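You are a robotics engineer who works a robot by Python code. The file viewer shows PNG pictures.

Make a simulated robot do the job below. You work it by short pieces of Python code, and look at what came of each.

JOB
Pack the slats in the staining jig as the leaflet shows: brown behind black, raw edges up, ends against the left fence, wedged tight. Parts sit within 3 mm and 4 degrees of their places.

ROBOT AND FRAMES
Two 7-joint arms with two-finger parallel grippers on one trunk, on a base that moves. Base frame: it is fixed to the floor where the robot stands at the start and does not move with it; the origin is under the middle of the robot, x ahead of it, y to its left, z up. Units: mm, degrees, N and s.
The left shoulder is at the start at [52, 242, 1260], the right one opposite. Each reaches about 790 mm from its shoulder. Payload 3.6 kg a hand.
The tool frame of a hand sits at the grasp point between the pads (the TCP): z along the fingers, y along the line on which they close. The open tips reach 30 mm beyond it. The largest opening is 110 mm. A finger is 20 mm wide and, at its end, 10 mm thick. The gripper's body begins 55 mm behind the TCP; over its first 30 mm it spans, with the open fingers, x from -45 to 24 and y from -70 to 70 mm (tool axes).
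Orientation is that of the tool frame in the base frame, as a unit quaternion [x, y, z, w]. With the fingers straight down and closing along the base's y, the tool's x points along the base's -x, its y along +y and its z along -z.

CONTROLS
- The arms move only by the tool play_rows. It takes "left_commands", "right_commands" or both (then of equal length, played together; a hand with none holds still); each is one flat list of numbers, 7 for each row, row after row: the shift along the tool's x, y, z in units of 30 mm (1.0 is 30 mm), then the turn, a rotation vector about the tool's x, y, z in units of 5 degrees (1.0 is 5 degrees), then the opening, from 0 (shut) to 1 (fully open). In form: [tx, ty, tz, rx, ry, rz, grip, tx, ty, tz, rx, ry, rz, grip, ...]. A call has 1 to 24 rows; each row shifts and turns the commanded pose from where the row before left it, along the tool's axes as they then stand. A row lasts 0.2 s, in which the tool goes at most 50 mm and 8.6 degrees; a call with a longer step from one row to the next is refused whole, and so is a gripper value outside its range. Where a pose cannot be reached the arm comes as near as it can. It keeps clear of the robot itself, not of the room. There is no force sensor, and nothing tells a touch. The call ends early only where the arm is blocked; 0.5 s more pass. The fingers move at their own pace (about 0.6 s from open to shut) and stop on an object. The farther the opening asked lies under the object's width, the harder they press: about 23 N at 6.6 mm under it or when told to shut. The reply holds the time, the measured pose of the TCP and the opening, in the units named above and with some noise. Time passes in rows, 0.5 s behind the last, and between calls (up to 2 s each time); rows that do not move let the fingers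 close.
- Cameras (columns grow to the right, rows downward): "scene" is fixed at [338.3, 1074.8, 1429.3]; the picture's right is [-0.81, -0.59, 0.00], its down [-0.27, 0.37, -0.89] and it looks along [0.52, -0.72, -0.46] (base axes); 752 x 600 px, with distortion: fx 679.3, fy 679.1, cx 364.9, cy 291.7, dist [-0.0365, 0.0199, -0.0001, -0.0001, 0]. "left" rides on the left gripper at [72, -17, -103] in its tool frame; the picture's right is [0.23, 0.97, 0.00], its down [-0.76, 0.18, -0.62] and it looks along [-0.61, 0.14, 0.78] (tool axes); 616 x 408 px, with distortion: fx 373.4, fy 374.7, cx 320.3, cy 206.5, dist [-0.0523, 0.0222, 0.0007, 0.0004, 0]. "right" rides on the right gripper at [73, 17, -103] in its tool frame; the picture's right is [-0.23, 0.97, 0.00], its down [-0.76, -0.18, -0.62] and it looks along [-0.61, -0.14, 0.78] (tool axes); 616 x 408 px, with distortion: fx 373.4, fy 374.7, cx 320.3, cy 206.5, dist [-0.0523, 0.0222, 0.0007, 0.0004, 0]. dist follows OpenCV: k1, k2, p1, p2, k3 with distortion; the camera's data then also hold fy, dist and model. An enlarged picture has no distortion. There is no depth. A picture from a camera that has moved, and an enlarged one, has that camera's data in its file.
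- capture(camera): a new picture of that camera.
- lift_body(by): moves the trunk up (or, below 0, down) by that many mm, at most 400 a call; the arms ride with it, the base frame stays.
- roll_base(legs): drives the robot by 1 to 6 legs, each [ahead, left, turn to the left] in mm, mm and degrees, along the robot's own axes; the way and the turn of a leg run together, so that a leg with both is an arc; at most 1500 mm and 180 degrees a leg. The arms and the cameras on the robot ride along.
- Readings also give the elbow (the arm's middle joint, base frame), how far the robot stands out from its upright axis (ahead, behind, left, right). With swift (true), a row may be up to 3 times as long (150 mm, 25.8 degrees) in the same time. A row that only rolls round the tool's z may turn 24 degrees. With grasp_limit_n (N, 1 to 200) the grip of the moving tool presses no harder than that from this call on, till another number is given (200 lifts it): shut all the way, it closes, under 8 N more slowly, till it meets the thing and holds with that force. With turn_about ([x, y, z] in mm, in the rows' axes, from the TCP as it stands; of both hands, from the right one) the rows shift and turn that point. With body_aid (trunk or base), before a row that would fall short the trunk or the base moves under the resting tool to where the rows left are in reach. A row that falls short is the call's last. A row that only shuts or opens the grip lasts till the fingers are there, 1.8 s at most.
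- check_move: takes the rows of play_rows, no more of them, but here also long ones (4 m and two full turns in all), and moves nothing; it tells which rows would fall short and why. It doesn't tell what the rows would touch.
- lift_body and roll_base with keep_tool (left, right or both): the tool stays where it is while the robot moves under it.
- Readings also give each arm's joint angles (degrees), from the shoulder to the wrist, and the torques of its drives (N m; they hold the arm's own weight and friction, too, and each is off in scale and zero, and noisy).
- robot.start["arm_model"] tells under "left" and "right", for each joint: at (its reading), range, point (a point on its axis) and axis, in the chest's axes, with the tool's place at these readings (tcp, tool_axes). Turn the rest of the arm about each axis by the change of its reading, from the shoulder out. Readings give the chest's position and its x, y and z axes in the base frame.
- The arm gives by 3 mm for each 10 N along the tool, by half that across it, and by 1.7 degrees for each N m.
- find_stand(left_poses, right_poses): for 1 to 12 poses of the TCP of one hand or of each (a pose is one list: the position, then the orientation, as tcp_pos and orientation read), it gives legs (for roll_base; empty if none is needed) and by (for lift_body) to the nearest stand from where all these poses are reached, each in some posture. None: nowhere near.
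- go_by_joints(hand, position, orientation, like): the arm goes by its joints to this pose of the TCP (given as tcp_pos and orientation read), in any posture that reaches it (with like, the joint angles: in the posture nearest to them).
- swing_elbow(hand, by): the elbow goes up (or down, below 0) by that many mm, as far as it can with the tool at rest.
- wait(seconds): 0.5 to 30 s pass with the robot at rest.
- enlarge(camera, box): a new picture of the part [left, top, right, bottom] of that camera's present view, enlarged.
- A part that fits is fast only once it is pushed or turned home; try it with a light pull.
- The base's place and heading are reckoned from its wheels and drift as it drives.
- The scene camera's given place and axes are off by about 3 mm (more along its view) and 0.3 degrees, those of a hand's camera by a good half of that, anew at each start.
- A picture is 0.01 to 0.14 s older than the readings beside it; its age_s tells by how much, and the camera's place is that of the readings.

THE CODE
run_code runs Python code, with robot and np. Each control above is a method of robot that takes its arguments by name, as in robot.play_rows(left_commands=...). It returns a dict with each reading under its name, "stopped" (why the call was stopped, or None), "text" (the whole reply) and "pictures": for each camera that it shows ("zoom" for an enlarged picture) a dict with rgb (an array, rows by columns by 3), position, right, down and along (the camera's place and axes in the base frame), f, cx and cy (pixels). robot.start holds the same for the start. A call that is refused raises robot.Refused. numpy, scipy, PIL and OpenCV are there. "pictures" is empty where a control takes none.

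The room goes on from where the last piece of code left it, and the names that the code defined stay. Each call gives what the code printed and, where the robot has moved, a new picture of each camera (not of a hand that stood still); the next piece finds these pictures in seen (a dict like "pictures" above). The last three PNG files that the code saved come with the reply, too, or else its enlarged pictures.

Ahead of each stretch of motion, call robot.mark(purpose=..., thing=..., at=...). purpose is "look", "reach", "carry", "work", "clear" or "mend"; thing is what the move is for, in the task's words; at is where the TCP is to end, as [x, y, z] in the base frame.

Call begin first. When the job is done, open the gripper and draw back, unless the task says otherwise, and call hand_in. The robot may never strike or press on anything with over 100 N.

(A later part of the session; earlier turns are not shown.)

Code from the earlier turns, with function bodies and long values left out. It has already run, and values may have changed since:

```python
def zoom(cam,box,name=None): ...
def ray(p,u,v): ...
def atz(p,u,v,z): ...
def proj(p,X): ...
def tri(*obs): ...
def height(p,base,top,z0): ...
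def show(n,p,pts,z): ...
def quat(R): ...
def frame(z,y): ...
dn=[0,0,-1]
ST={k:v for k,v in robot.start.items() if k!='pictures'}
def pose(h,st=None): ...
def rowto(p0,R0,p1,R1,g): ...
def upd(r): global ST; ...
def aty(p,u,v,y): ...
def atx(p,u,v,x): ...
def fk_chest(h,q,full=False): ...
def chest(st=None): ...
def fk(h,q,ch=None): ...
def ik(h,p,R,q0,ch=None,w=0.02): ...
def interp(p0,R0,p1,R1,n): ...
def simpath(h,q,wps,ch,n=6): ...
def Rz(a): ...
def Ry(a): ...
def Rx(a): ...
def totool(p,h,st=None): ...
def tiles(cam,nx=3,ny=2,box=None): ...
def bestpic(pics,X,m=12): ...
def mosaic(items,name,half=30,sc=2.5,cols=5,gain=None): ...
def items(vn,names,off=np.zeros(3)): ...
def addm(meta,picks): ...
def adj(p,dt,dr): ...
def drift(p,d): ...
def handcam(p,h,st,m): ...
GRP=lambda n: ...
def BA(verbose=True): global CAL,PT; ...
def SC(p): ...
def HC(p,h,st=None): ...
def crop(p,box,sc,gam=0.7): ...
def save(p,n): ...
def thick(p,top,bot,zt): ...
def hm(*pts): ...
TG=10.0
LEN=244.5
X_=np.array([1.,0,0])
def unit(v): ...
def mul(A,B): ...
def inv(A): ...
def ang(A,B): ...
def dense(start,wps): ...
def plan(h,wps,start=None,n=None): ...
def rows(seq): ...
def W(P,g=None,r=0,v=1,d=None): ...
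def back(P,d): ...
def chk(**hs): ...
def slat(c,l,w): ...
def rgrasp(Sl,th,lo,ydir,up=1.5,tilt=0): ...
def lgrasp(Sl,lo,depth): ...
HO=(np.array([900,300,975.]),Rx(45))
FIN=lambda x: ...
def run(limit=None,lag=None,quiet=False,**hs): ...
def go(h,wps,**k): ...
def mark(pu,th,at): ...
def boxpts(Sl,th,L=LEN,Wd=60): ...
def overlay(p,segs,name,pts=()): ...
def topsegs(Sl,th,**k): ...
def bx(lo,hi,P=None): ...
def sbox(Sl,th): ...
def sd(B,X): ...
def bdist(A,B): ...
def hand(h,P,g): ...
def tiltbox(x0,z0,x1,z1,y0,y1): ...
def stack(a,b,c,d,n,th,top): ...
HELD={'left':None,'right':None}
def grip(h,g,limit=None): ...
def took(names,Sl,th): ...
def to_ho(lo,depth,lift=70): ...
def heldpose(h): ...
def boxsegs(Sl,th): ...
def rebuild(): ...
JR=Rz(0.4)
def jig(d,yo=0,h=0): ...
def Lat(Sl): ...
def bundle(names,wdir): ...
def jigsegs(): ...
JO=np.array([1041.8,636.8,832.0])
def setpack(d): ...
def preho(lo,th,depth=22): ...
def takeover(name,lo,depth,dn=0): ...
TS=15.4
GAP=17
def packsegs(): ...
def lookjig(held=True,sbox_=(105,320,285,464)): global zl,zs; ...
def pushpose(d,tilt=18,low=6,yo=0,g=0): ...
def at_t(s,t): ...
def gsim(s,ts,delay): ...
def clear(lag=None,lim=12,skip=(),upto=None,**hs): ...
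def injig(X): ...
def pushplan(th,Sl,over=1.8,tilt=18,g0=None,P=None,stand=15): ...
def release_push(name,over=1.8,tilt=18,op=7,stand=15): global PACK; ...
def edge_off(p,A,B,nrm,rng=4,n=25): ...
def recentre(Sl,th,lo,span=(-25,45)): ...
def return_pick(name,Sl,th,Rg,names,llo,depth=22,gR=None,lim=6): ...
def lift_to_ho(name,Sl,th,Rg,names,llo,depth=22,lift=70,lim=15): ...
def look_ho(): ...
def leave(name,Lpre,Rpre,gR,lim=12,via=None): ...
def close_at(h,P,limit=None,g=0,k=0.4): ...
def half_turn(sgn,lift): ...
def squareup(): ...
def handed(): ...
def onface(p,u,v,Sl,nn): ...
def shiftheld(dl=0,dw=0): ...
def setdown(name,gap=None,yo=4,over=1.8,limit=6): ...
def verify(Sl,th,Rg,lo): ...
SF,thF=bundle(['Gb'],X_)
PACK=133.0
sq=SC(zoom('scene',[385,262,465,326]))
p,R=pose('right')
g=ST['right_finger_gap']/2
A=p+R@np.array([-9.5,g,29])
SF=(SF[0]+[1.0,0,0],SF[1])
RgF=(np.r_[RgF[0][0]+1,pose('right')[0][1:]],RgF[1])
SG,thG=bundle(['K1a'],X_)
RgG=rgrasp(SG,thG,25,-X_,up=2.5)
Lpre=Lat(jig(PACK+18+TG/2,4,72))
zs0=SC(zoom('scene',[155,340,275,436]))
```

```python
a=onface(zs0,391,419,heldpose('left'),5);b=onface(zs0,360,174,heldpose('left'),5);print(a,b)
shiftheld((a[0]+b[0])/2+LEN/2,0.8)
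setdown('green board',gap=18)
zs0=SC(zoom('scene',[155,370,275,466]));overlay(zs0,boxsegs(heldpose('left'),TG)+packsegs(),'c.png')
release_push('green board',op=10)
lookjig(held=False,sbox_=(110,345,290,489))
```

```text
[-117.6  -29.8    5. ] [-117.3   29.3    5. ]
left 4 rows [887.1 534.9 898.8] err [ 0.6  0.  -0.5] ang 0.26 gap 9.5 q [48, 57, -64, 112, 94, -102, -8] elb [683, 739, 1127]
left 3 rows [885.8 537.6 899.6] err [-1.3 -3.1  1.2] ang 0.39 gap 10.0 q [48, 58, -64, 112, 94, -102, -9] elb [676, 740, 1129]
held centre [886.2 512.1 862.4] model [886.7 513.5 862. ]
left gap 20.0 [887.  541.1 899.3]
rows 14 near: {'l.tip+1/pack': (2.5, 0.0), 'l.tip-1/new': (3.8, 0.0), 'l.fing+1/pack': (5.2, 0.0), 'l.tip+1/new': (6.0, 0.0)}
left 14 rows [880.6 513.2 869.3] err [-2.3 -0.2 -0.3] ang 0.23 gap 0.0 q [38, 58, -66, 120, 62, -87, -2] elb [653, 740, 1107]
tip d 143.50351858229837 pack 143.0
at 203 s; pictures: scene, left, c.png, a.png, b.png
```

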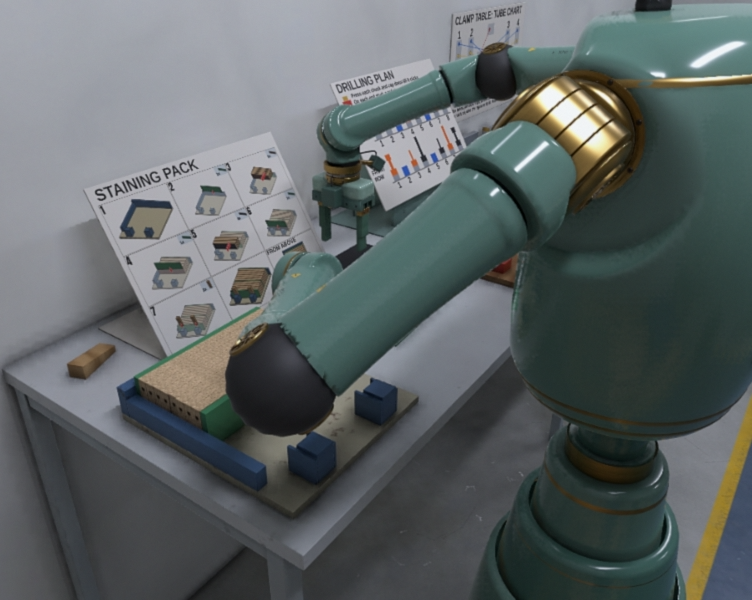

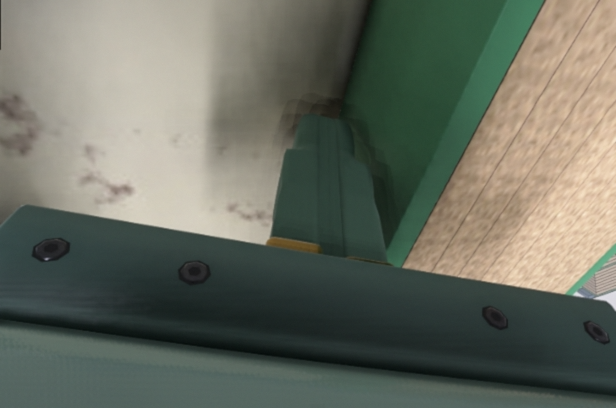

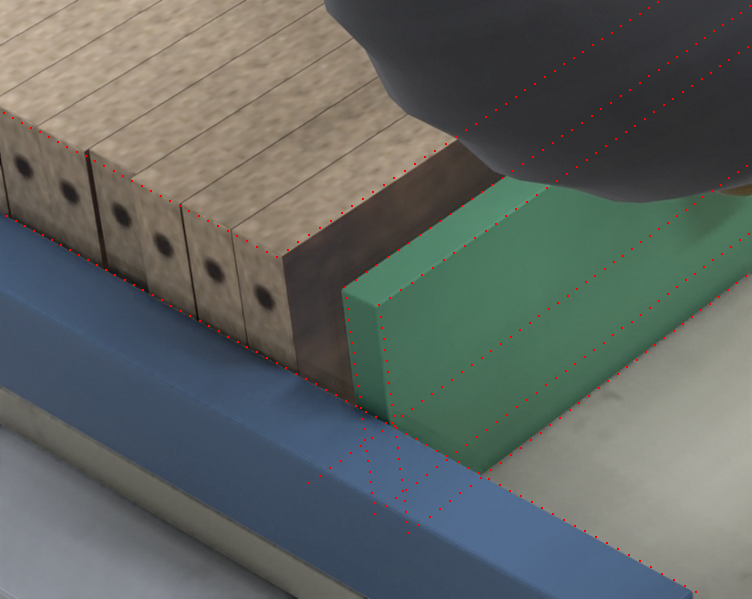

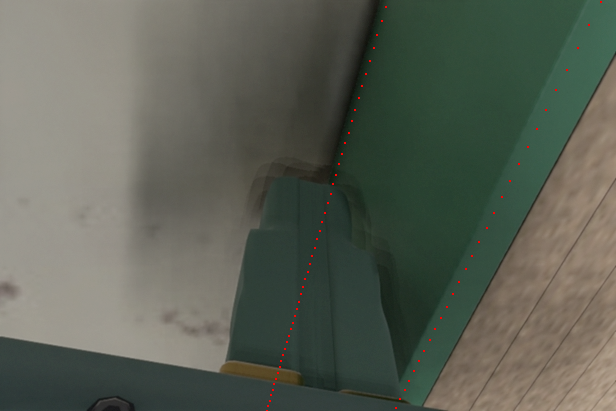

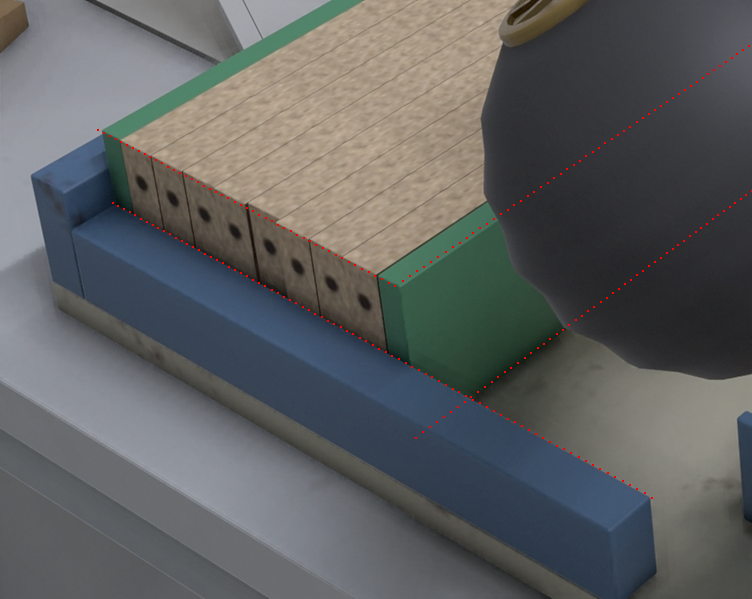

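```python
PACK=143.0;setpack(PACK)
SG=recentre(SG,thG,25,span=(-30,30));RgG=rgrasp(SG,thG,25,-X_,up=2.8)
return_pick('black slat',SG,thG,RgG,['K1a'],-20)
verify(SG,thG,RgG,25)
close_at('right',RgG);assert 58<ST['right_finger_gap']<62
took(['K1a'],SG,thG)
def from_far(sgn,lift=55):
    P=pose('right');Rh=mul(HO,inv(HELD['right'][0]));z=P[0][2]+lift
    return Rh,plan('right',[W(P,d=[0,0,12],v=.4),W(P,d=[0,0,lift],r=25),W((np.array([995,175,max(z+20,965)]),Rz(sgn*28)@P[1]),r=45),W(Rh)])
Rh,sr=from_far(1);assert clear(right=sr,lim=30,skip=('table','K1b','K1c','K2a','K2b','K2c'))>12
mark('carry','black slat',Rh[0]);run(right=sr);o=look_ho()
```

```text
edge offsets [[0.6, 0.7], [1.1, 1.1]] shift 0.9 width 59.5
rows 17 near: {'l.tip+1/pack': (0.3, 0.0), 'l.fing+1/pack': (4.1, 0.0), 'r.tip+1/K1a': (4.9, 17.5), 'r.tip+1/K1b': (5.9, 19.0)}
left 17 rows [ 880.9  366.1 1041.9] err [0.9 0.3 1.1] ang 0.21 gap 41.8 q [51, 52, -53, 120, 114, -76, 75] elb [703, 724, 1128]
right 17 rows [1065.3  130.1  884.3] err [0.4 0.1 1.4] ang 0.61 gap 71.7 q [83, 10, -110, 49, 118, -78, -29] elb [843, -18, 1188]
edge offsets [[0.4, -1.9], [-1.3, -1.6]] shift -1.1 width 60.7
right gap 59.5 err [-0.1  0.4  1.4] ang 0.39
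rows 15 near: {}
right 15 rows [923.6 279.6 992.8] err [-1.  -1.6 -0.8] ang 0.29 gap 59.5 q [74, 29, -88, 101, 101, -50, -102] elb [811, -119, 1161]
raw face edge offsets [[1.7, 1.7], [1.9, 1.9]]
at 211 s; pictures: scene, right, left, c.png, a.png
```

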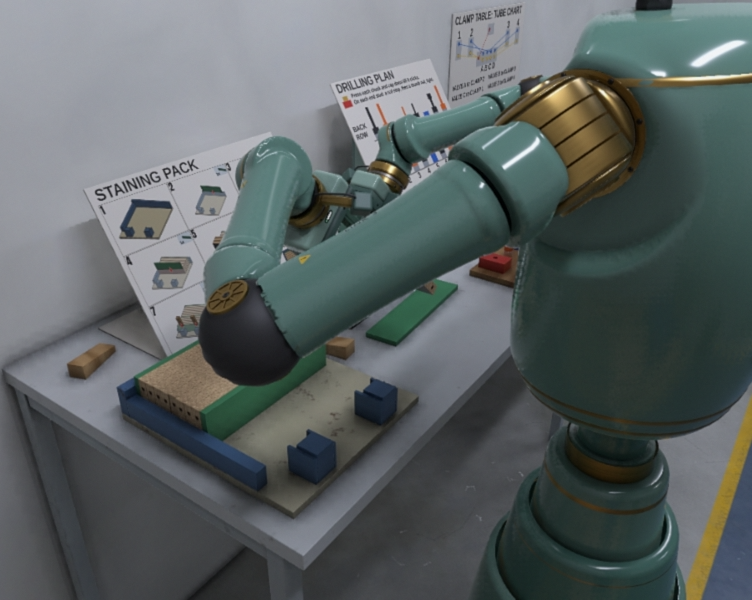

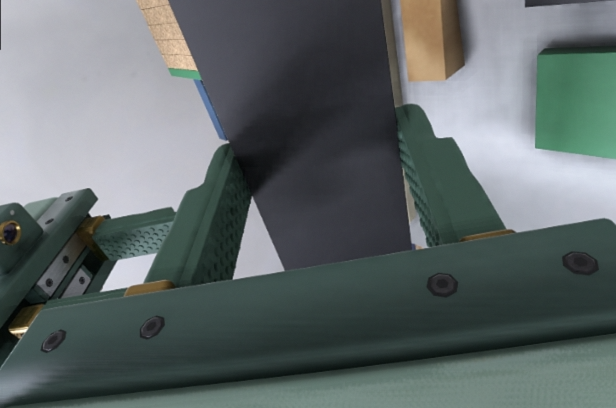

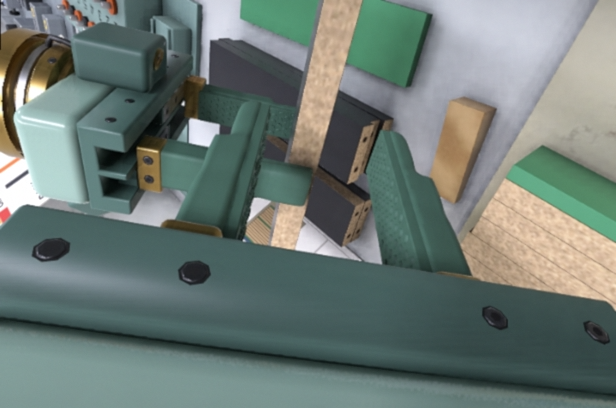

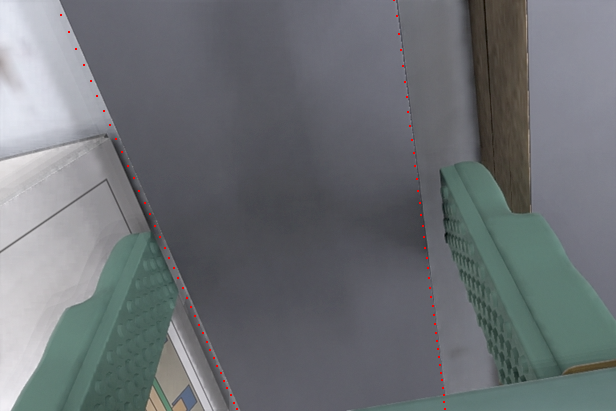

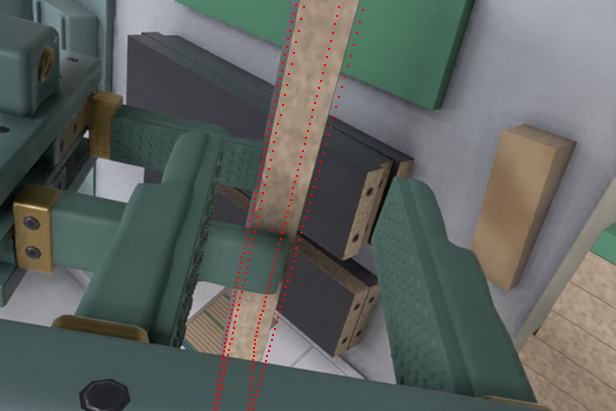

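```python
takeover('black slat',-20,22,dn=1.5)
assert 14<ST['left_finger_gap']<16.5
SH,thH=bundle(['K2a','K2b','K2c'],X_);RgH=rgrasp(SH,thH,22,-X_,up=3)
Lpre=Lat(jig(PACK+GAP+TS/2,4,72))
leave('black slat',Lpre,back(RgH,68),.66)
zs0=SC(zoom('scene',[165,345,285,441]));overlay(zs0,boxsegs(heldpose('left'),TS)+packsegs(),'c.png')
```

```text
rows 4 near: {}
left 4 rows [ 879.   325.  1002.9] err [0.  0.9 0.9] ang 0.21 gap 41.8 q [48, 45, -57, 118, 104, -73, 77] elb [715, 695, 1098]
left gap 14.7 err [-0.1  0.9  0.9] ang 0.25
in left [-19.5  -0.1  39.3] ang [-0.   0.2 -0.2]
rows 17 near: {'l.load/r.tip-1': (8.0, 2.0), 'l.load/r.tip+1': (9.7, 0.0)}
right gap 79.4 [923.3 279.5 992.8]
right 17 rows [982.6 123.7 919.7] err [ 1.5  0.8 -0.4] ang 0.54 gap 72.7 q [89, 25, -109, 86, 109, -81, -7] elb [832, -100, 1220]
left 17 rows [873.8 528.4 974. ] err [-1.  -0.6  0.7] ang 0.34 gap 14.7 q [53, 59, -58, 121, 108, -116, 4] elb [683, 750, 1149]
at 217 s; pictures: scene, right, left, a.png, c.png
```

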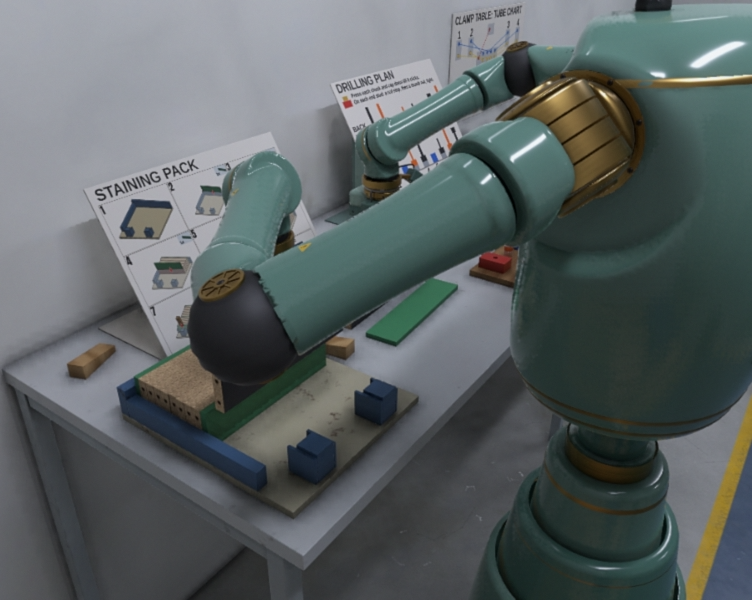

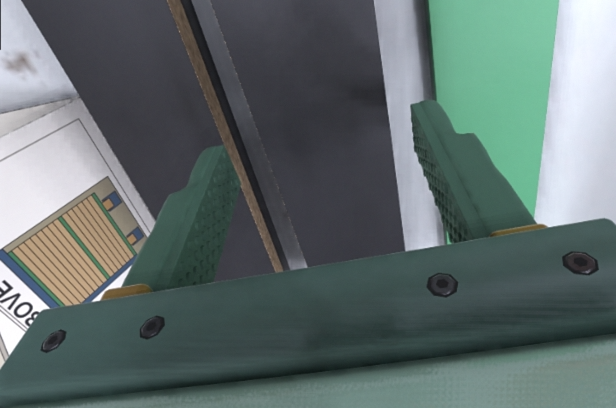

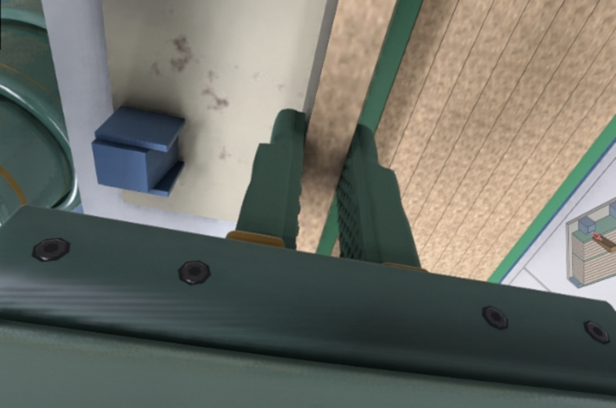

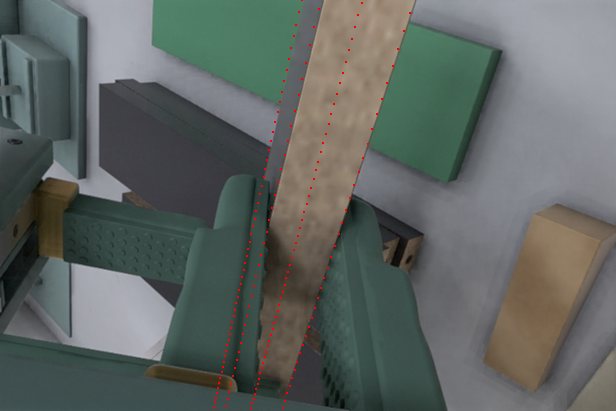

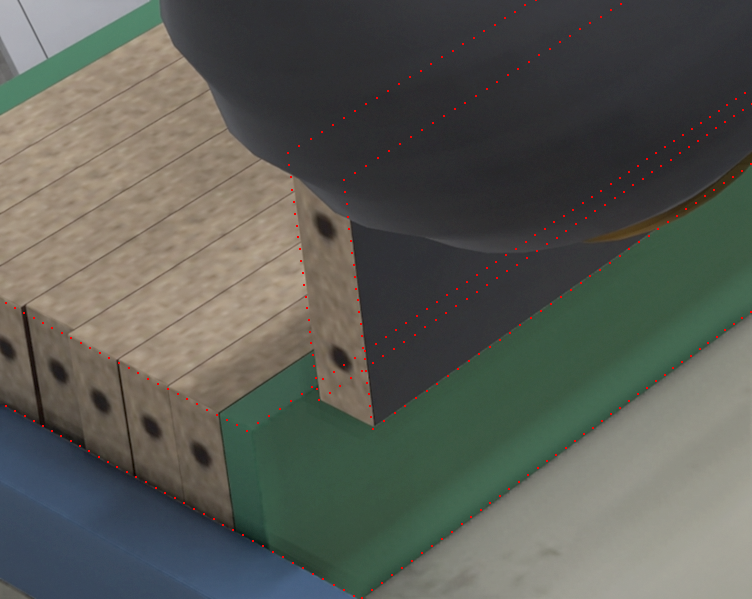

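```python
shiftheld(0.4,0.5)
setdown('black slat')
release_push('black slat')
lookjig(held=False,sbox_=(110,345,290,489))
SH=recentre(SH,thH,22,span=(-30,30))
```

```text
left 4 rows [874.8 530.  901.3] err [0.  0.6 0.5] ang 0.37 gap 14.7 q [43, 56, -58, 114, 94, -107, -6] elb [671, 736, 1116]
left 2 rows [875.9 533.  901. ] err [ 1.1 -2.2  0.1] ang 0.45 gap 15.2 q [43, 57, -58, 114, 95, -106, -6] elb [670, 738, 1117]
held centre [875.8 512.7 862.4] model [874.9 513.4 862. ]
left gap 22.2 [875.5 534.7 899.8]
rows 14 near: {'l.tip+1/pack': (2.8, 0.0), 'l.tip+1/new': (2.9, 3.5), 'l.tip-1/new': (3.9, 0.0), 'l.fing+1/pack': (5.6, 0.0)}
left 14 rows [865.2 513.9 869.6] err [-2.2  0.6 -0. ] ang 0.25 gap 0.0 q [30, 57, -58, 123, 61, -90, -3] elb [637, 740, 1095]
tip d 158.89802975701562 pack 158.5
edge offsets [[0.8, 0.6], [1.3, 1.2]] shift 1.0 width 59.4
at 223 s; pictures: scene, left, a.png, b.png, c.png
```

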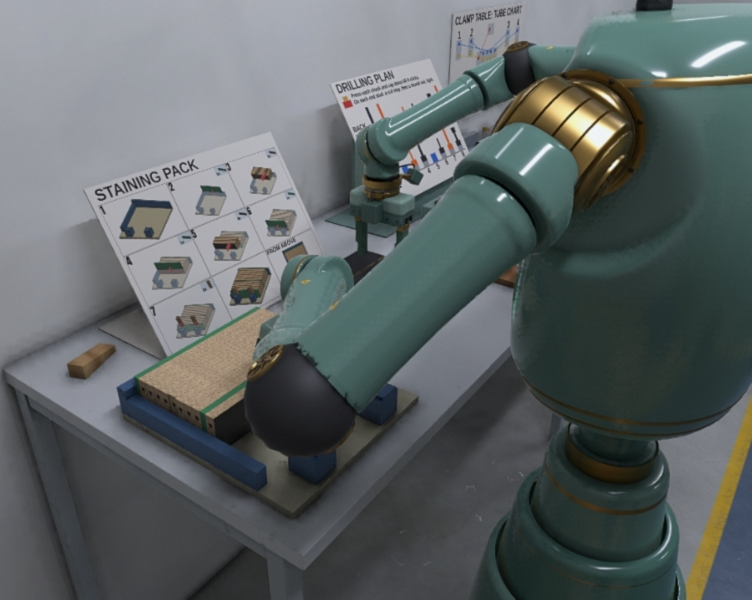

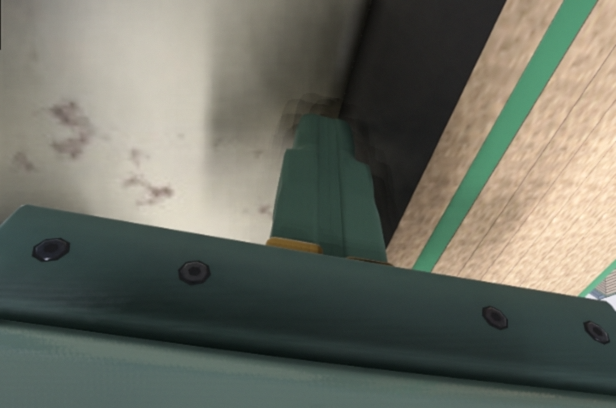

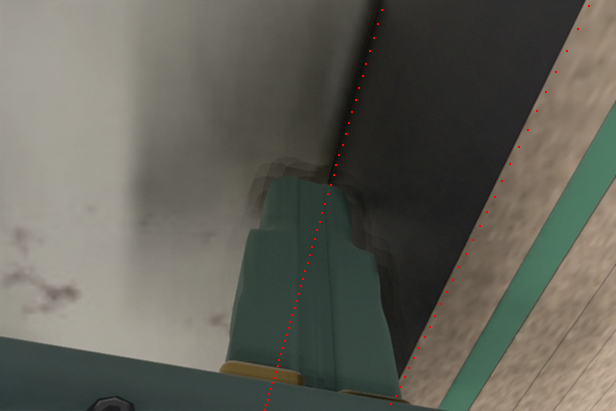

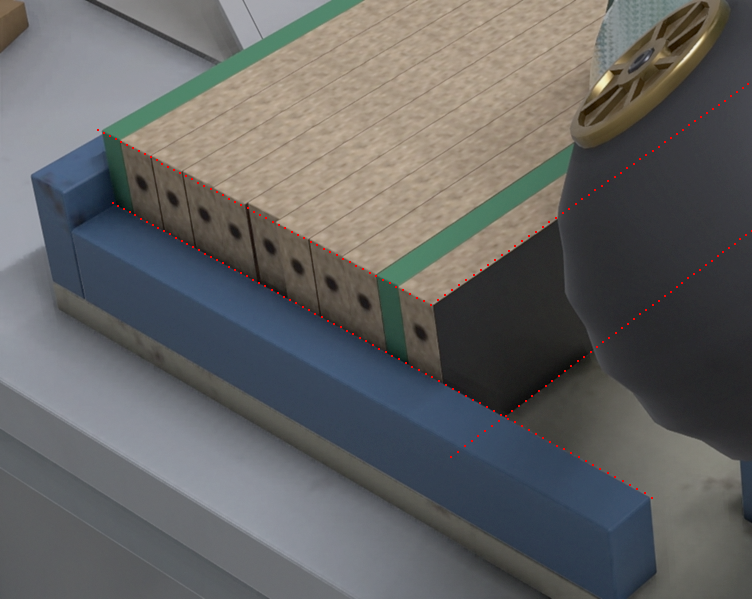

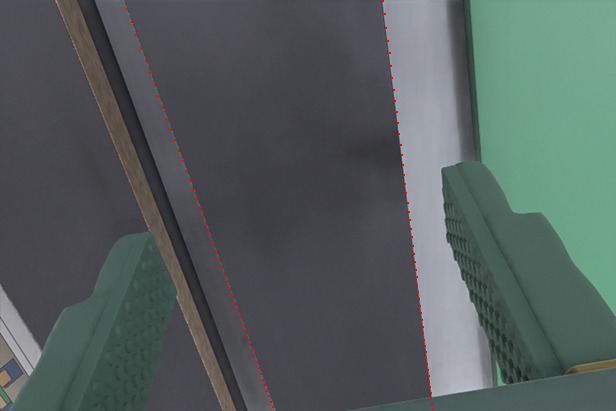

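```python
PACK=158.7;setpack(PACK)
SH=(SH[0]+[-0.9,0,0],SH[1]);RgH=rgrasp(SH,thH,22,-X_,up=3)
return_pick('black slats',SH,thH,RgH,['K2a','K2b','K2c'],-20)
verify(SH,thH,RgH,22)
close_at('right',RgH);assert 58<ST['right_finger_gap']<63
took(['K2a','K2b','K2c'],SH,thH)
P=pose('right');Rh=mul(HO,inv(HELD['right'][0]))
sr=plan('right',[W(P,d=[0,0,12],v=.3),W(P,d=[0,0,70],r=30,v=.8),W(Rh,v=.85)]);assert clear(right=sr,lim=25,skip=('table',))>8
mark('carry','black slats',Rh[0]);run(right=sr);o=look_ho()
```

```text
rows 17 near: {'l.tip+1/pack': (-0.1, 0.0), 'r.fing-1/K1b': (1.6, 19.0), 'l.fing+1/pack': (3.8, 0.0)}
left 17 rows [ 881.8  365.7 1040.6] err [ 1.8 -0.1 -0.2] ang 0.32 gap 75.0 q [46, 50, -47, 120, 114, -81, 77] elb [699, 714, 1112]
right 17 rows [981.4 120.6 850.5] err [ 0.3 -2.3 -1.6] ang 0.12 gap 72.7 q [81, 22, -111, 78, 102, -73, -12] elb [832, -84, 1180]
edge offsets [[-0.5, -0.5], [-0.3, -0.4]] shift -0.4 width 59.8
right gap 59.7 err [-1.3 -0.6 -0.4] ang 0.47
rows 17 near: {'r.fing-1/K1b': (9.2, 0.0), 'r.tip-1/K1b': (14.2, 0.0), 'r.tip-1/K1c': (14.3, 0.0), 'l.tip-1/r.body': (16.2, 19.0), 'r.tip+1/Gc': (16.4, 0.0), 'r.fing-1/K1c': (17.6, 0.0), 'r.load/K1b': (22.4, 0.0), 'r.load/K1c': (22.4, 0.0), 'r.load/Gc': (23.0, 0.0)}
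right 17 rows [924.  293.6 981.4] err [ 1.4  0.3 -0.1] ang 0.40 gap 59.7 q [75, 27, -91, 99, 100, -48, -101] elb [816, -107, 1159]
raw face edge offsets [[-1.2, -0.9], [-1.1, -0.3]]
at 232 s; pictures: scene, right, left, c.png, a.png
```

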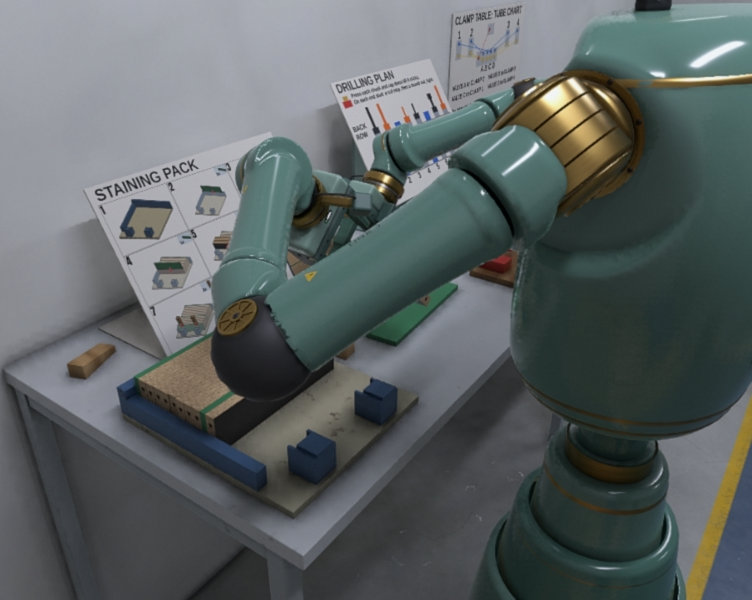

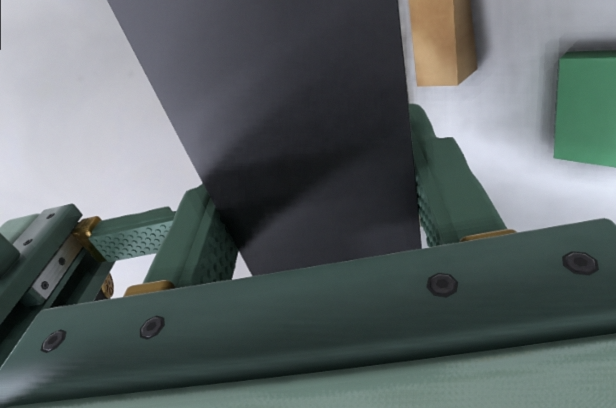

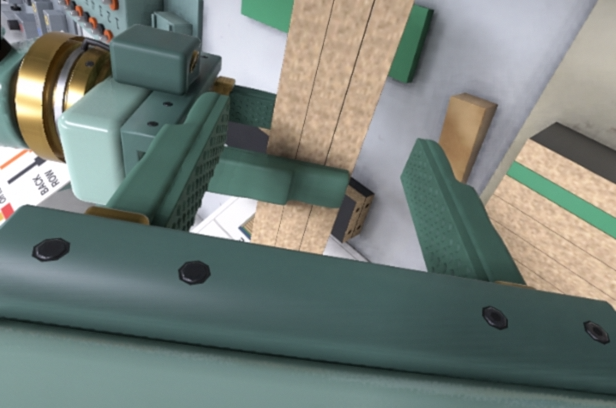

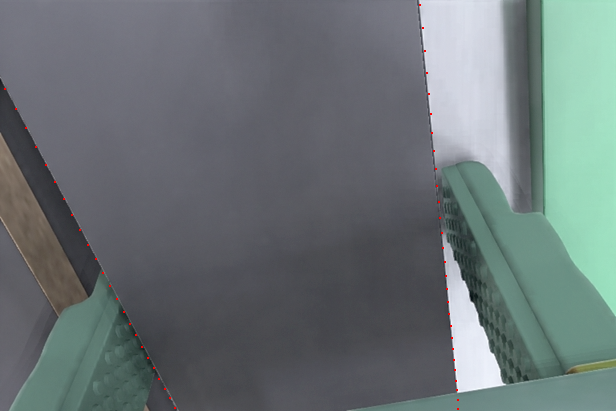

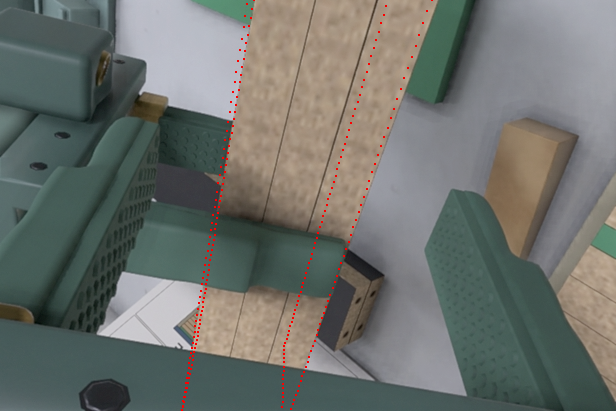

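```python
rel=HELD['right'][0];rel[0][:]=rel[0]-rel[1][:,2]*1.0
Lh=lgrasp(heldpose('right'),-20,23);mark('reach','black slats',Lh[0])
sl=plan('left',[W(back(Lh,25),g=64/110),W(Lh,v=.4)]);assert clear(left=sl,lim=14)>5
run(left=sl);close_at('left',lgrasp(heldpose('right'),-20,23));handed()
assert 44<ST['left_finger_gap']<47.5
SI,thI=bundle(['K1b'],-X_);RgI=rgrasp(SI,thI,-25,-X_,up=2.8)
Lpre=Lat(jig(PACK+GAP+thH/2,4,72))
leave('black slats',Lpre,back(RgI,50),.66)
zs0=SC(zoom('scene',[180,360,300,456]));overlay(zs0,boxsegs(heldpose('left'),thH)+packsegs(),'c.png')
```

```text
rows 4 near: {'l.tip+1/r.load': (8.3, 3.5), 'l.tip-1/r.load': (8.7, 4.5), 'l.fing+1/r.load': (10.4, 6.0), 'l.fing-1/r.load': (10.4, 6.0), 'l.fing-1/r.body': (12.8, 2.5)}
left 4 rows [880.2 328.4 998.2] err [-1.3  1.  -1.8] ang 0.37 gap 64.7 q [42, 42, -49, 117, 104, -80, 77] elb [704, 686, 1075]
left gap 45.6 err [ 0.1  0.7 -0.5] ang 0.22
in left [-19.8   1.   37.2] ang [-0.1 -0.  -0.4]
rows 17 near: {'l.load/r.tip-1': (7.1, 3.0), 'l.load/r.fing-1': (9.3, 2.0), 'l.load/r.tip+1': (9.7, 0.0), 'l.load/r.fing+1': (9.7, 0.0)}
right gap 79.0 [923.2 294.6 980.7]
right 17 rows [1064.9  128.3  917.9] err [ 0.9 -1.7  0.5] ang 0.26 gap 73.0 q [88, 13, -110, 56, 120, -81, -25] elb [850, -33, 1212]
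left 17 rows [845.  528.5 971.2] err [ 1.4 -0.4  0. ] ang 0.41 gap 45.6 q [44, 61, -51, 127, 107, -119, 7] elb [663, 751, 1140]
at 244 s; pictures: scene, right, left, c.png
```

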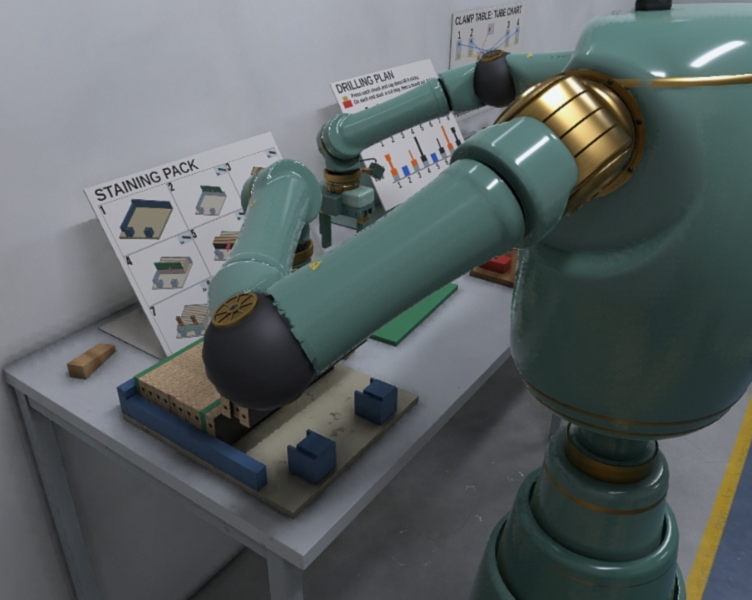

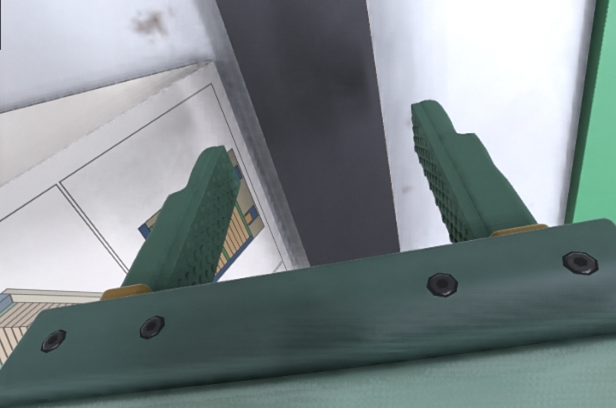

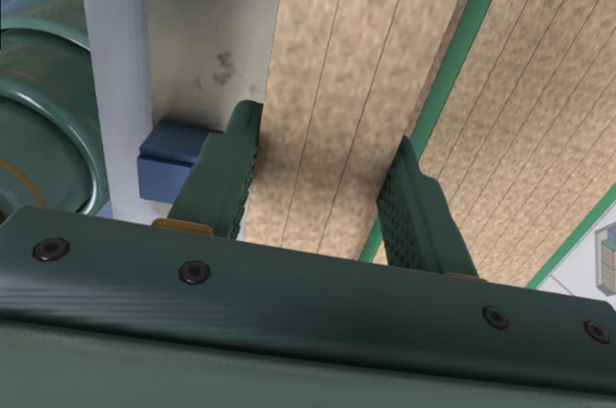

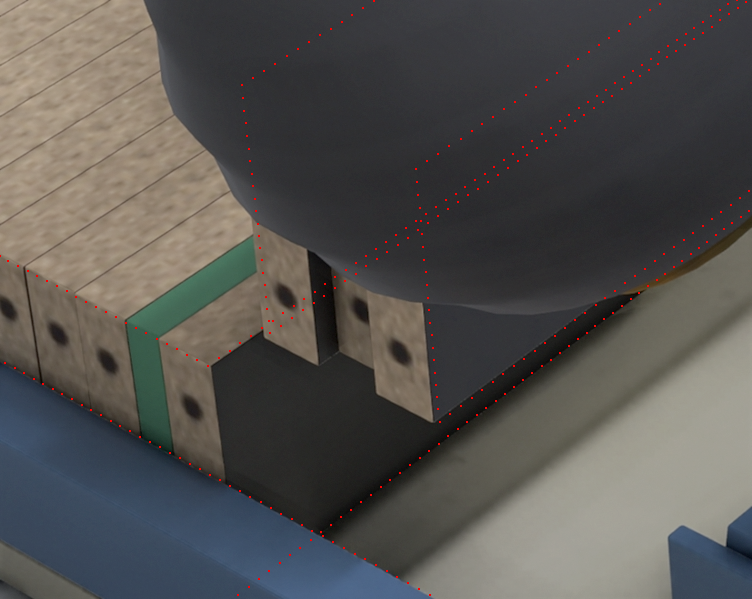

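```python
print(onface(zs0,433,422,heldpose('left'),thH/2),onface(zs0,264,338,heldpose('left'),-thH/2))
shiftheld(-1.2,0)
setdown('black slats',limit=8)
release_push('black slats',stand=12)
lookjig(held=False,sbox_=(110,345,290,489))
```

```text
[-123.9  -28.9   23.3] [-123.9  -30.1  -23.3]
left 4 rows [843.9 527.2 899.1] err [ 0.3 -0.5 -0.1] ang 0.34 gap 45.6 q [33, 56, -50, 120, 92, -111, -2] elb [648, 739, 1100]
left 3 rows [844.4 531.6 899.1] err [ 0.5 -1.9  0.4] ang 0.08 gap 45.9 q [32, 57, -50, 120, 92, -110, -3] elb [641, 740, 1105]
held centre [844.5 513.  861.9] model [843.7 513.2 862. ]
left gap 53.0 [843.8 535.9 899. ]
rows 13 near: {'l.tip+1/new': (2.8, 3.5), 'l.tip+1/pack': (3.2, 0.0), 'l.tip-1/new': (4.1, 0.0), 'l.fing+1/pack': (5.0, 0.0), 'l.fing+1/new': (5.8, 0.0)}
left 13 rows [820.1 510.7 870.6] err [-0.6 -2.3  1. ] ang 0.29 gap 0.1 q [20, 60, -53, 131, 57, -92, 1] elb [601, 748, 1090]
tip d 204.08881148376912 pack 205.2
at 250 s; pictures: scene, left, a.png, b.png
```

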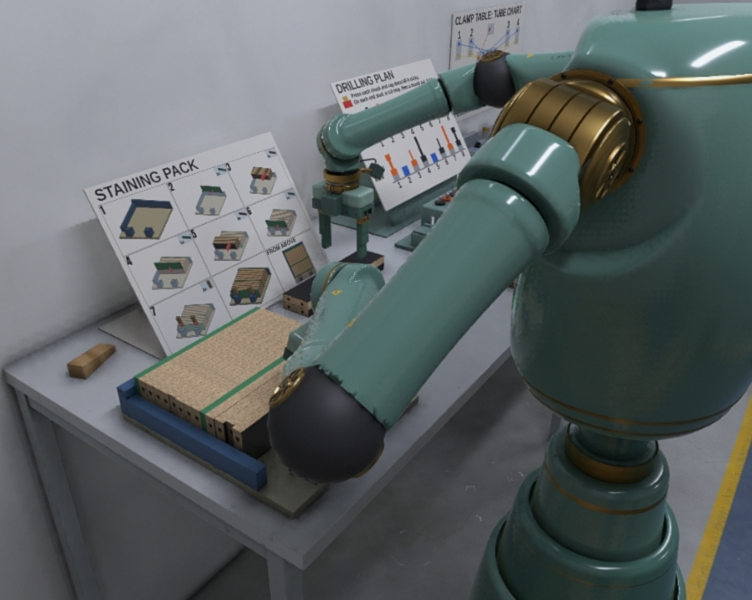

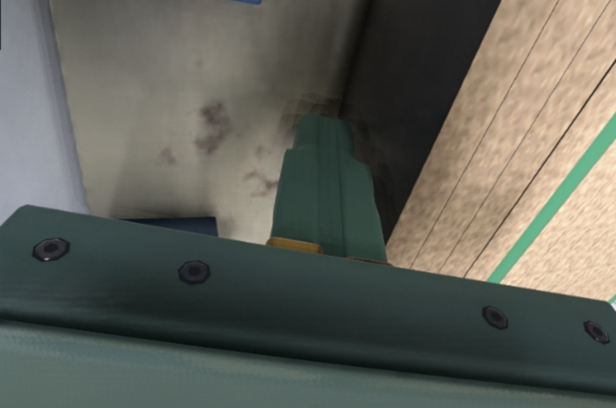

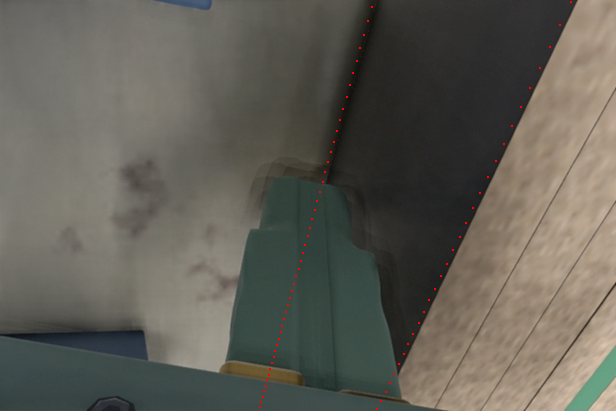

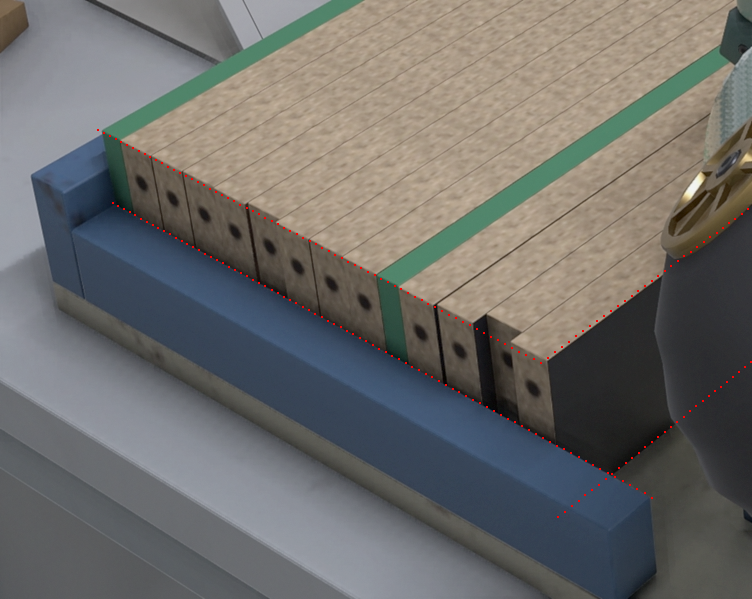

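```python
PACK=204.5;setpack(PACK)
RV=JR@frame(dn,X_)
def endpose(d,gapy,h=14): return (JO+JR@np.array([-d,-LEN-10-gapy,h+30]),RV)
P=pose('left');dK=158.7+1.5*15.3;dB=72.3+7.7
s1=plan('left',[W(P,d=[-9,0,8],v=.4,r=4),W(P,d=[-14,0,75],r=22),W(endpose(dK+8,22,78),r=25),W(endpose(dK,15),r=6,v=.6),W(endpose(dK,-1.5),v=.1)])
clear(left=s1,lim=12,upto=len(s1)-4)
mark('work','black slat',s1[-1][0]);run(left=s1)
zs=SC(zoom('scene',[130,375,250,471]));overlay(zs,packsegs(),'b.png')
```

```text
rows 11 near: {'l.tip+1/pack': (-0.7, 0.0), 'l.fing+1/pack': (3.2, 0.0), 'l.tip-1/jig': (8.0, 0.0), 'l.tip-1/pack': (8.2, 7.0), 'l.tip+1/jig': (11.1, 0.0)}
left 11 rows [861.4 378.9 877.1] err [-0.5 -3.6  1.1] ang 0.35 gap 0.1 q [39, 30, -59, 111, 89, -125, 17] elb [709, 626, 1034]
at 253 s; pictures: scene, left, b.png
```

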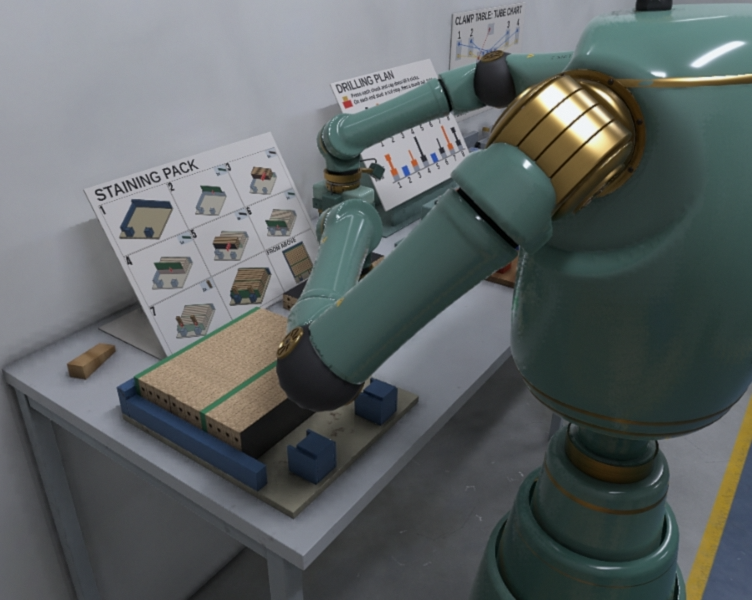

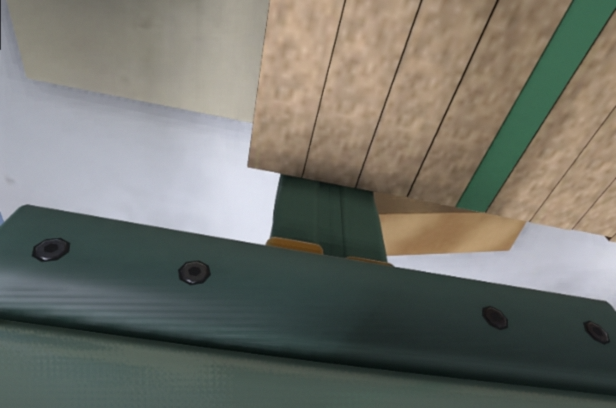

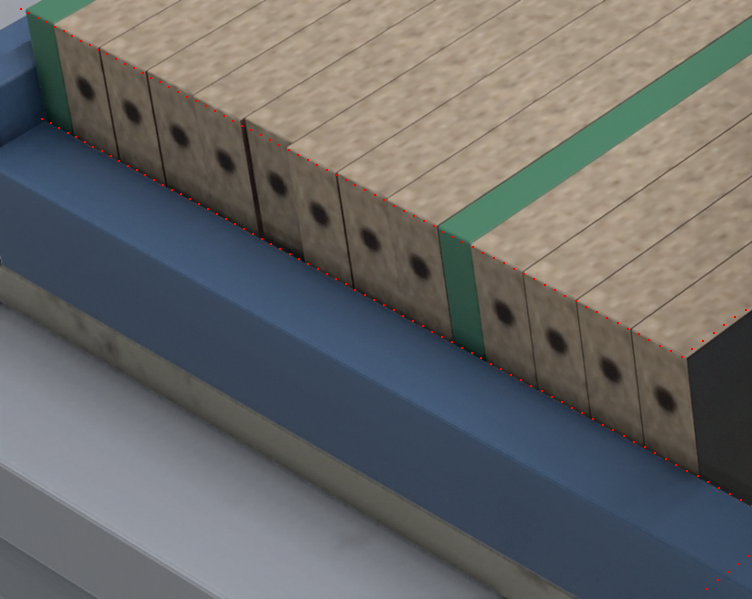

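```python
st0=(s1[-1][0]+[0,-0.8,0],s1[-1][1],0)
s2=plan('left',[W(endpose(dK-4,14,17),v=.3,r=6),W(endpose(dB+2,14,17),r=6),W(endpose(dB,0,17),v=.08)],start=st0)
clear(left=s2,lim=10)
mark('work','brown slat',s2[-1][0]);run(left=s2)
zs=SC(zoom('scene',[130,375,250,471]));overlay(zs,packsegs(),'b.png')
SI=recentre(SI,thI,-25,span=(-30,30))
```

```text
rows 7 near: {'l.tip+1/pack': (-1.7, 0.0), 'l.fing+1/pack': (-1.7, 0.0), 'l.tip-1/pack': (-1.7, 0.0), 'l.fing-1/pack': (-1.7, 0.0), 'l.tip+1/w1': (3.8, 3.0), 'l.tip-1/w1': (3.9, 3.5)}
left 7 rows [962.5 380.4 879.5] err [-1.1 -1.3  0.5] ang 0.46 gap 0.1 q [47, 21, -54, 87, 86, -121, 0] elb [758, 581, 1050]
edge offsets [[-0.1, -0.3], [0.3, 0.1]] shift 0.0 width 59.6
at 254 s; pictures: scene, left, b.png, c.png
```

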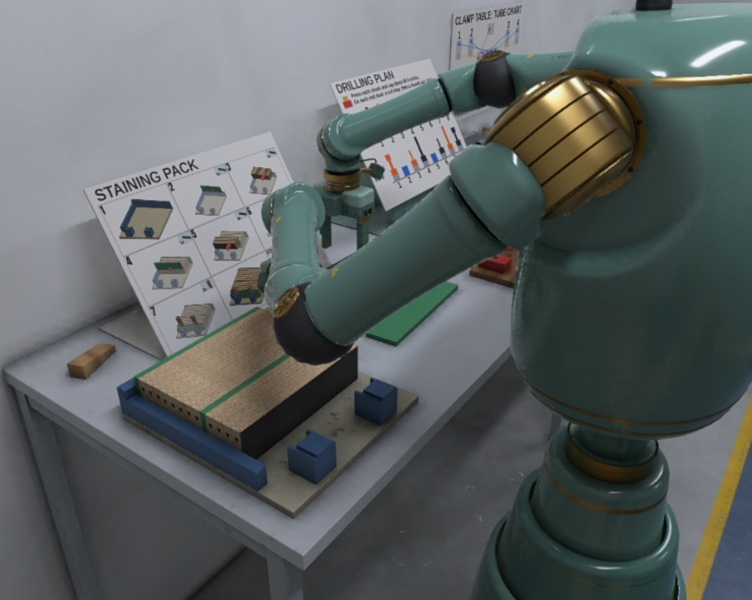

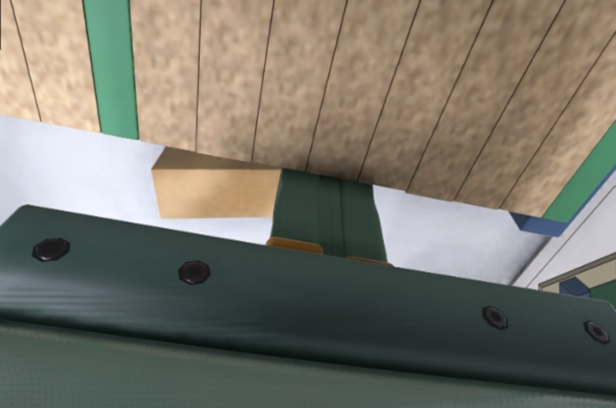

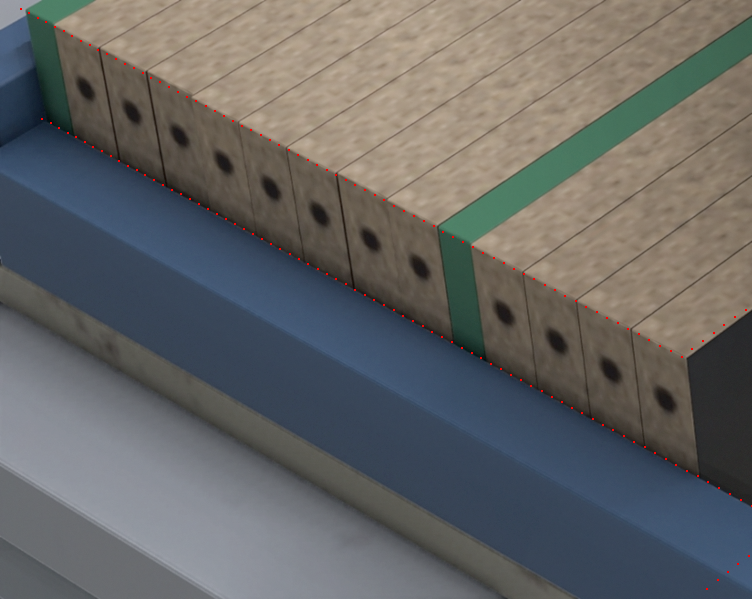

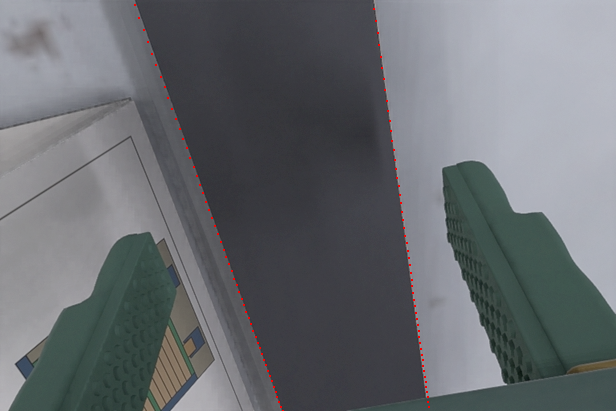

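```python
SI=(SI[0]+[-0.6,0,0],SI[1]);RgI=rgrasp(SI,thI,-25,-X_,up=2.6)
Pl=pose('left');Lq,gq=preho(20,thI)
sl=plan('left',[W(Pl,d=[0,-9,8],v=.4,r=4),W(Pl,d=[-4,-14,75],r=30),W(Lq,g=gq)])
sr=plan('right',[W(back(RgI,thI+12),v=.7),W(RgI,v=.3)]);lag={'right':len(sl)-len(sr)}
clear(left=sl,right=sr,lag=lag,lim=6);mark('reach','black slat',RgI[0]);run(left=sl,right=sr,lag=lag)
verify(SI,thI,RgI,-25)
close_at('right',RgI);assert 58<ST['right_finger_gap']<62
took(['K1b'],SI,thI)
Rh,sr=from_far(-1);assert clear(right=sr,lim=30,skip=('table','K1c'))>12
mark('carry','black slat',Rh[0]);run(right=sr);o=look_ho()
```

```text
rows 15 near: {'l.tip-1/pack': (0.2, 0.0), 'l.fing-1/pack': (0.2, 0.0), 'l.tip+1/pack': (0.3, 0.0), 'l.fing+1/pack': (0.3, 0.0), 'r.tip-1/K1b': (5.7, 15.5)}
left 15 rows [ 921.   366.4 1040.6] err [ 1.   0.6 -0.2] ang 0.48 gap 41.9 q [44, 41, -39, 111, 116, -92, 77] elb [715, 681, 1083]
right 15 rows [1062.6  130.6  867.2] err [-0.8  0.6  0. ] ang 0.41 gap 73.0 q [82, 9, -109, 48, 116, -77, -29] elb [842, -17, 1178]
edge offsets [[-0.9, -1.1], [-0.6, -0.8]] shift -0.8 width 59.7
right gap 59.6 err [-0.6  0.1  0.3] ang 0.30
rows 16 near: {}
right 16 rows [876.2 282.4 993.8] err [1.  0.2 1. ] ang 0.43 gap 59.6 q [100, 25, -121, 112, 96, -19, 85] elb [834, -100, 1269]
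raw face edge offsets [[-0.6, 1.6], [-0.6, -0.4]]
at 263 s; pictures: scene, right, left, c.png, a.png
```

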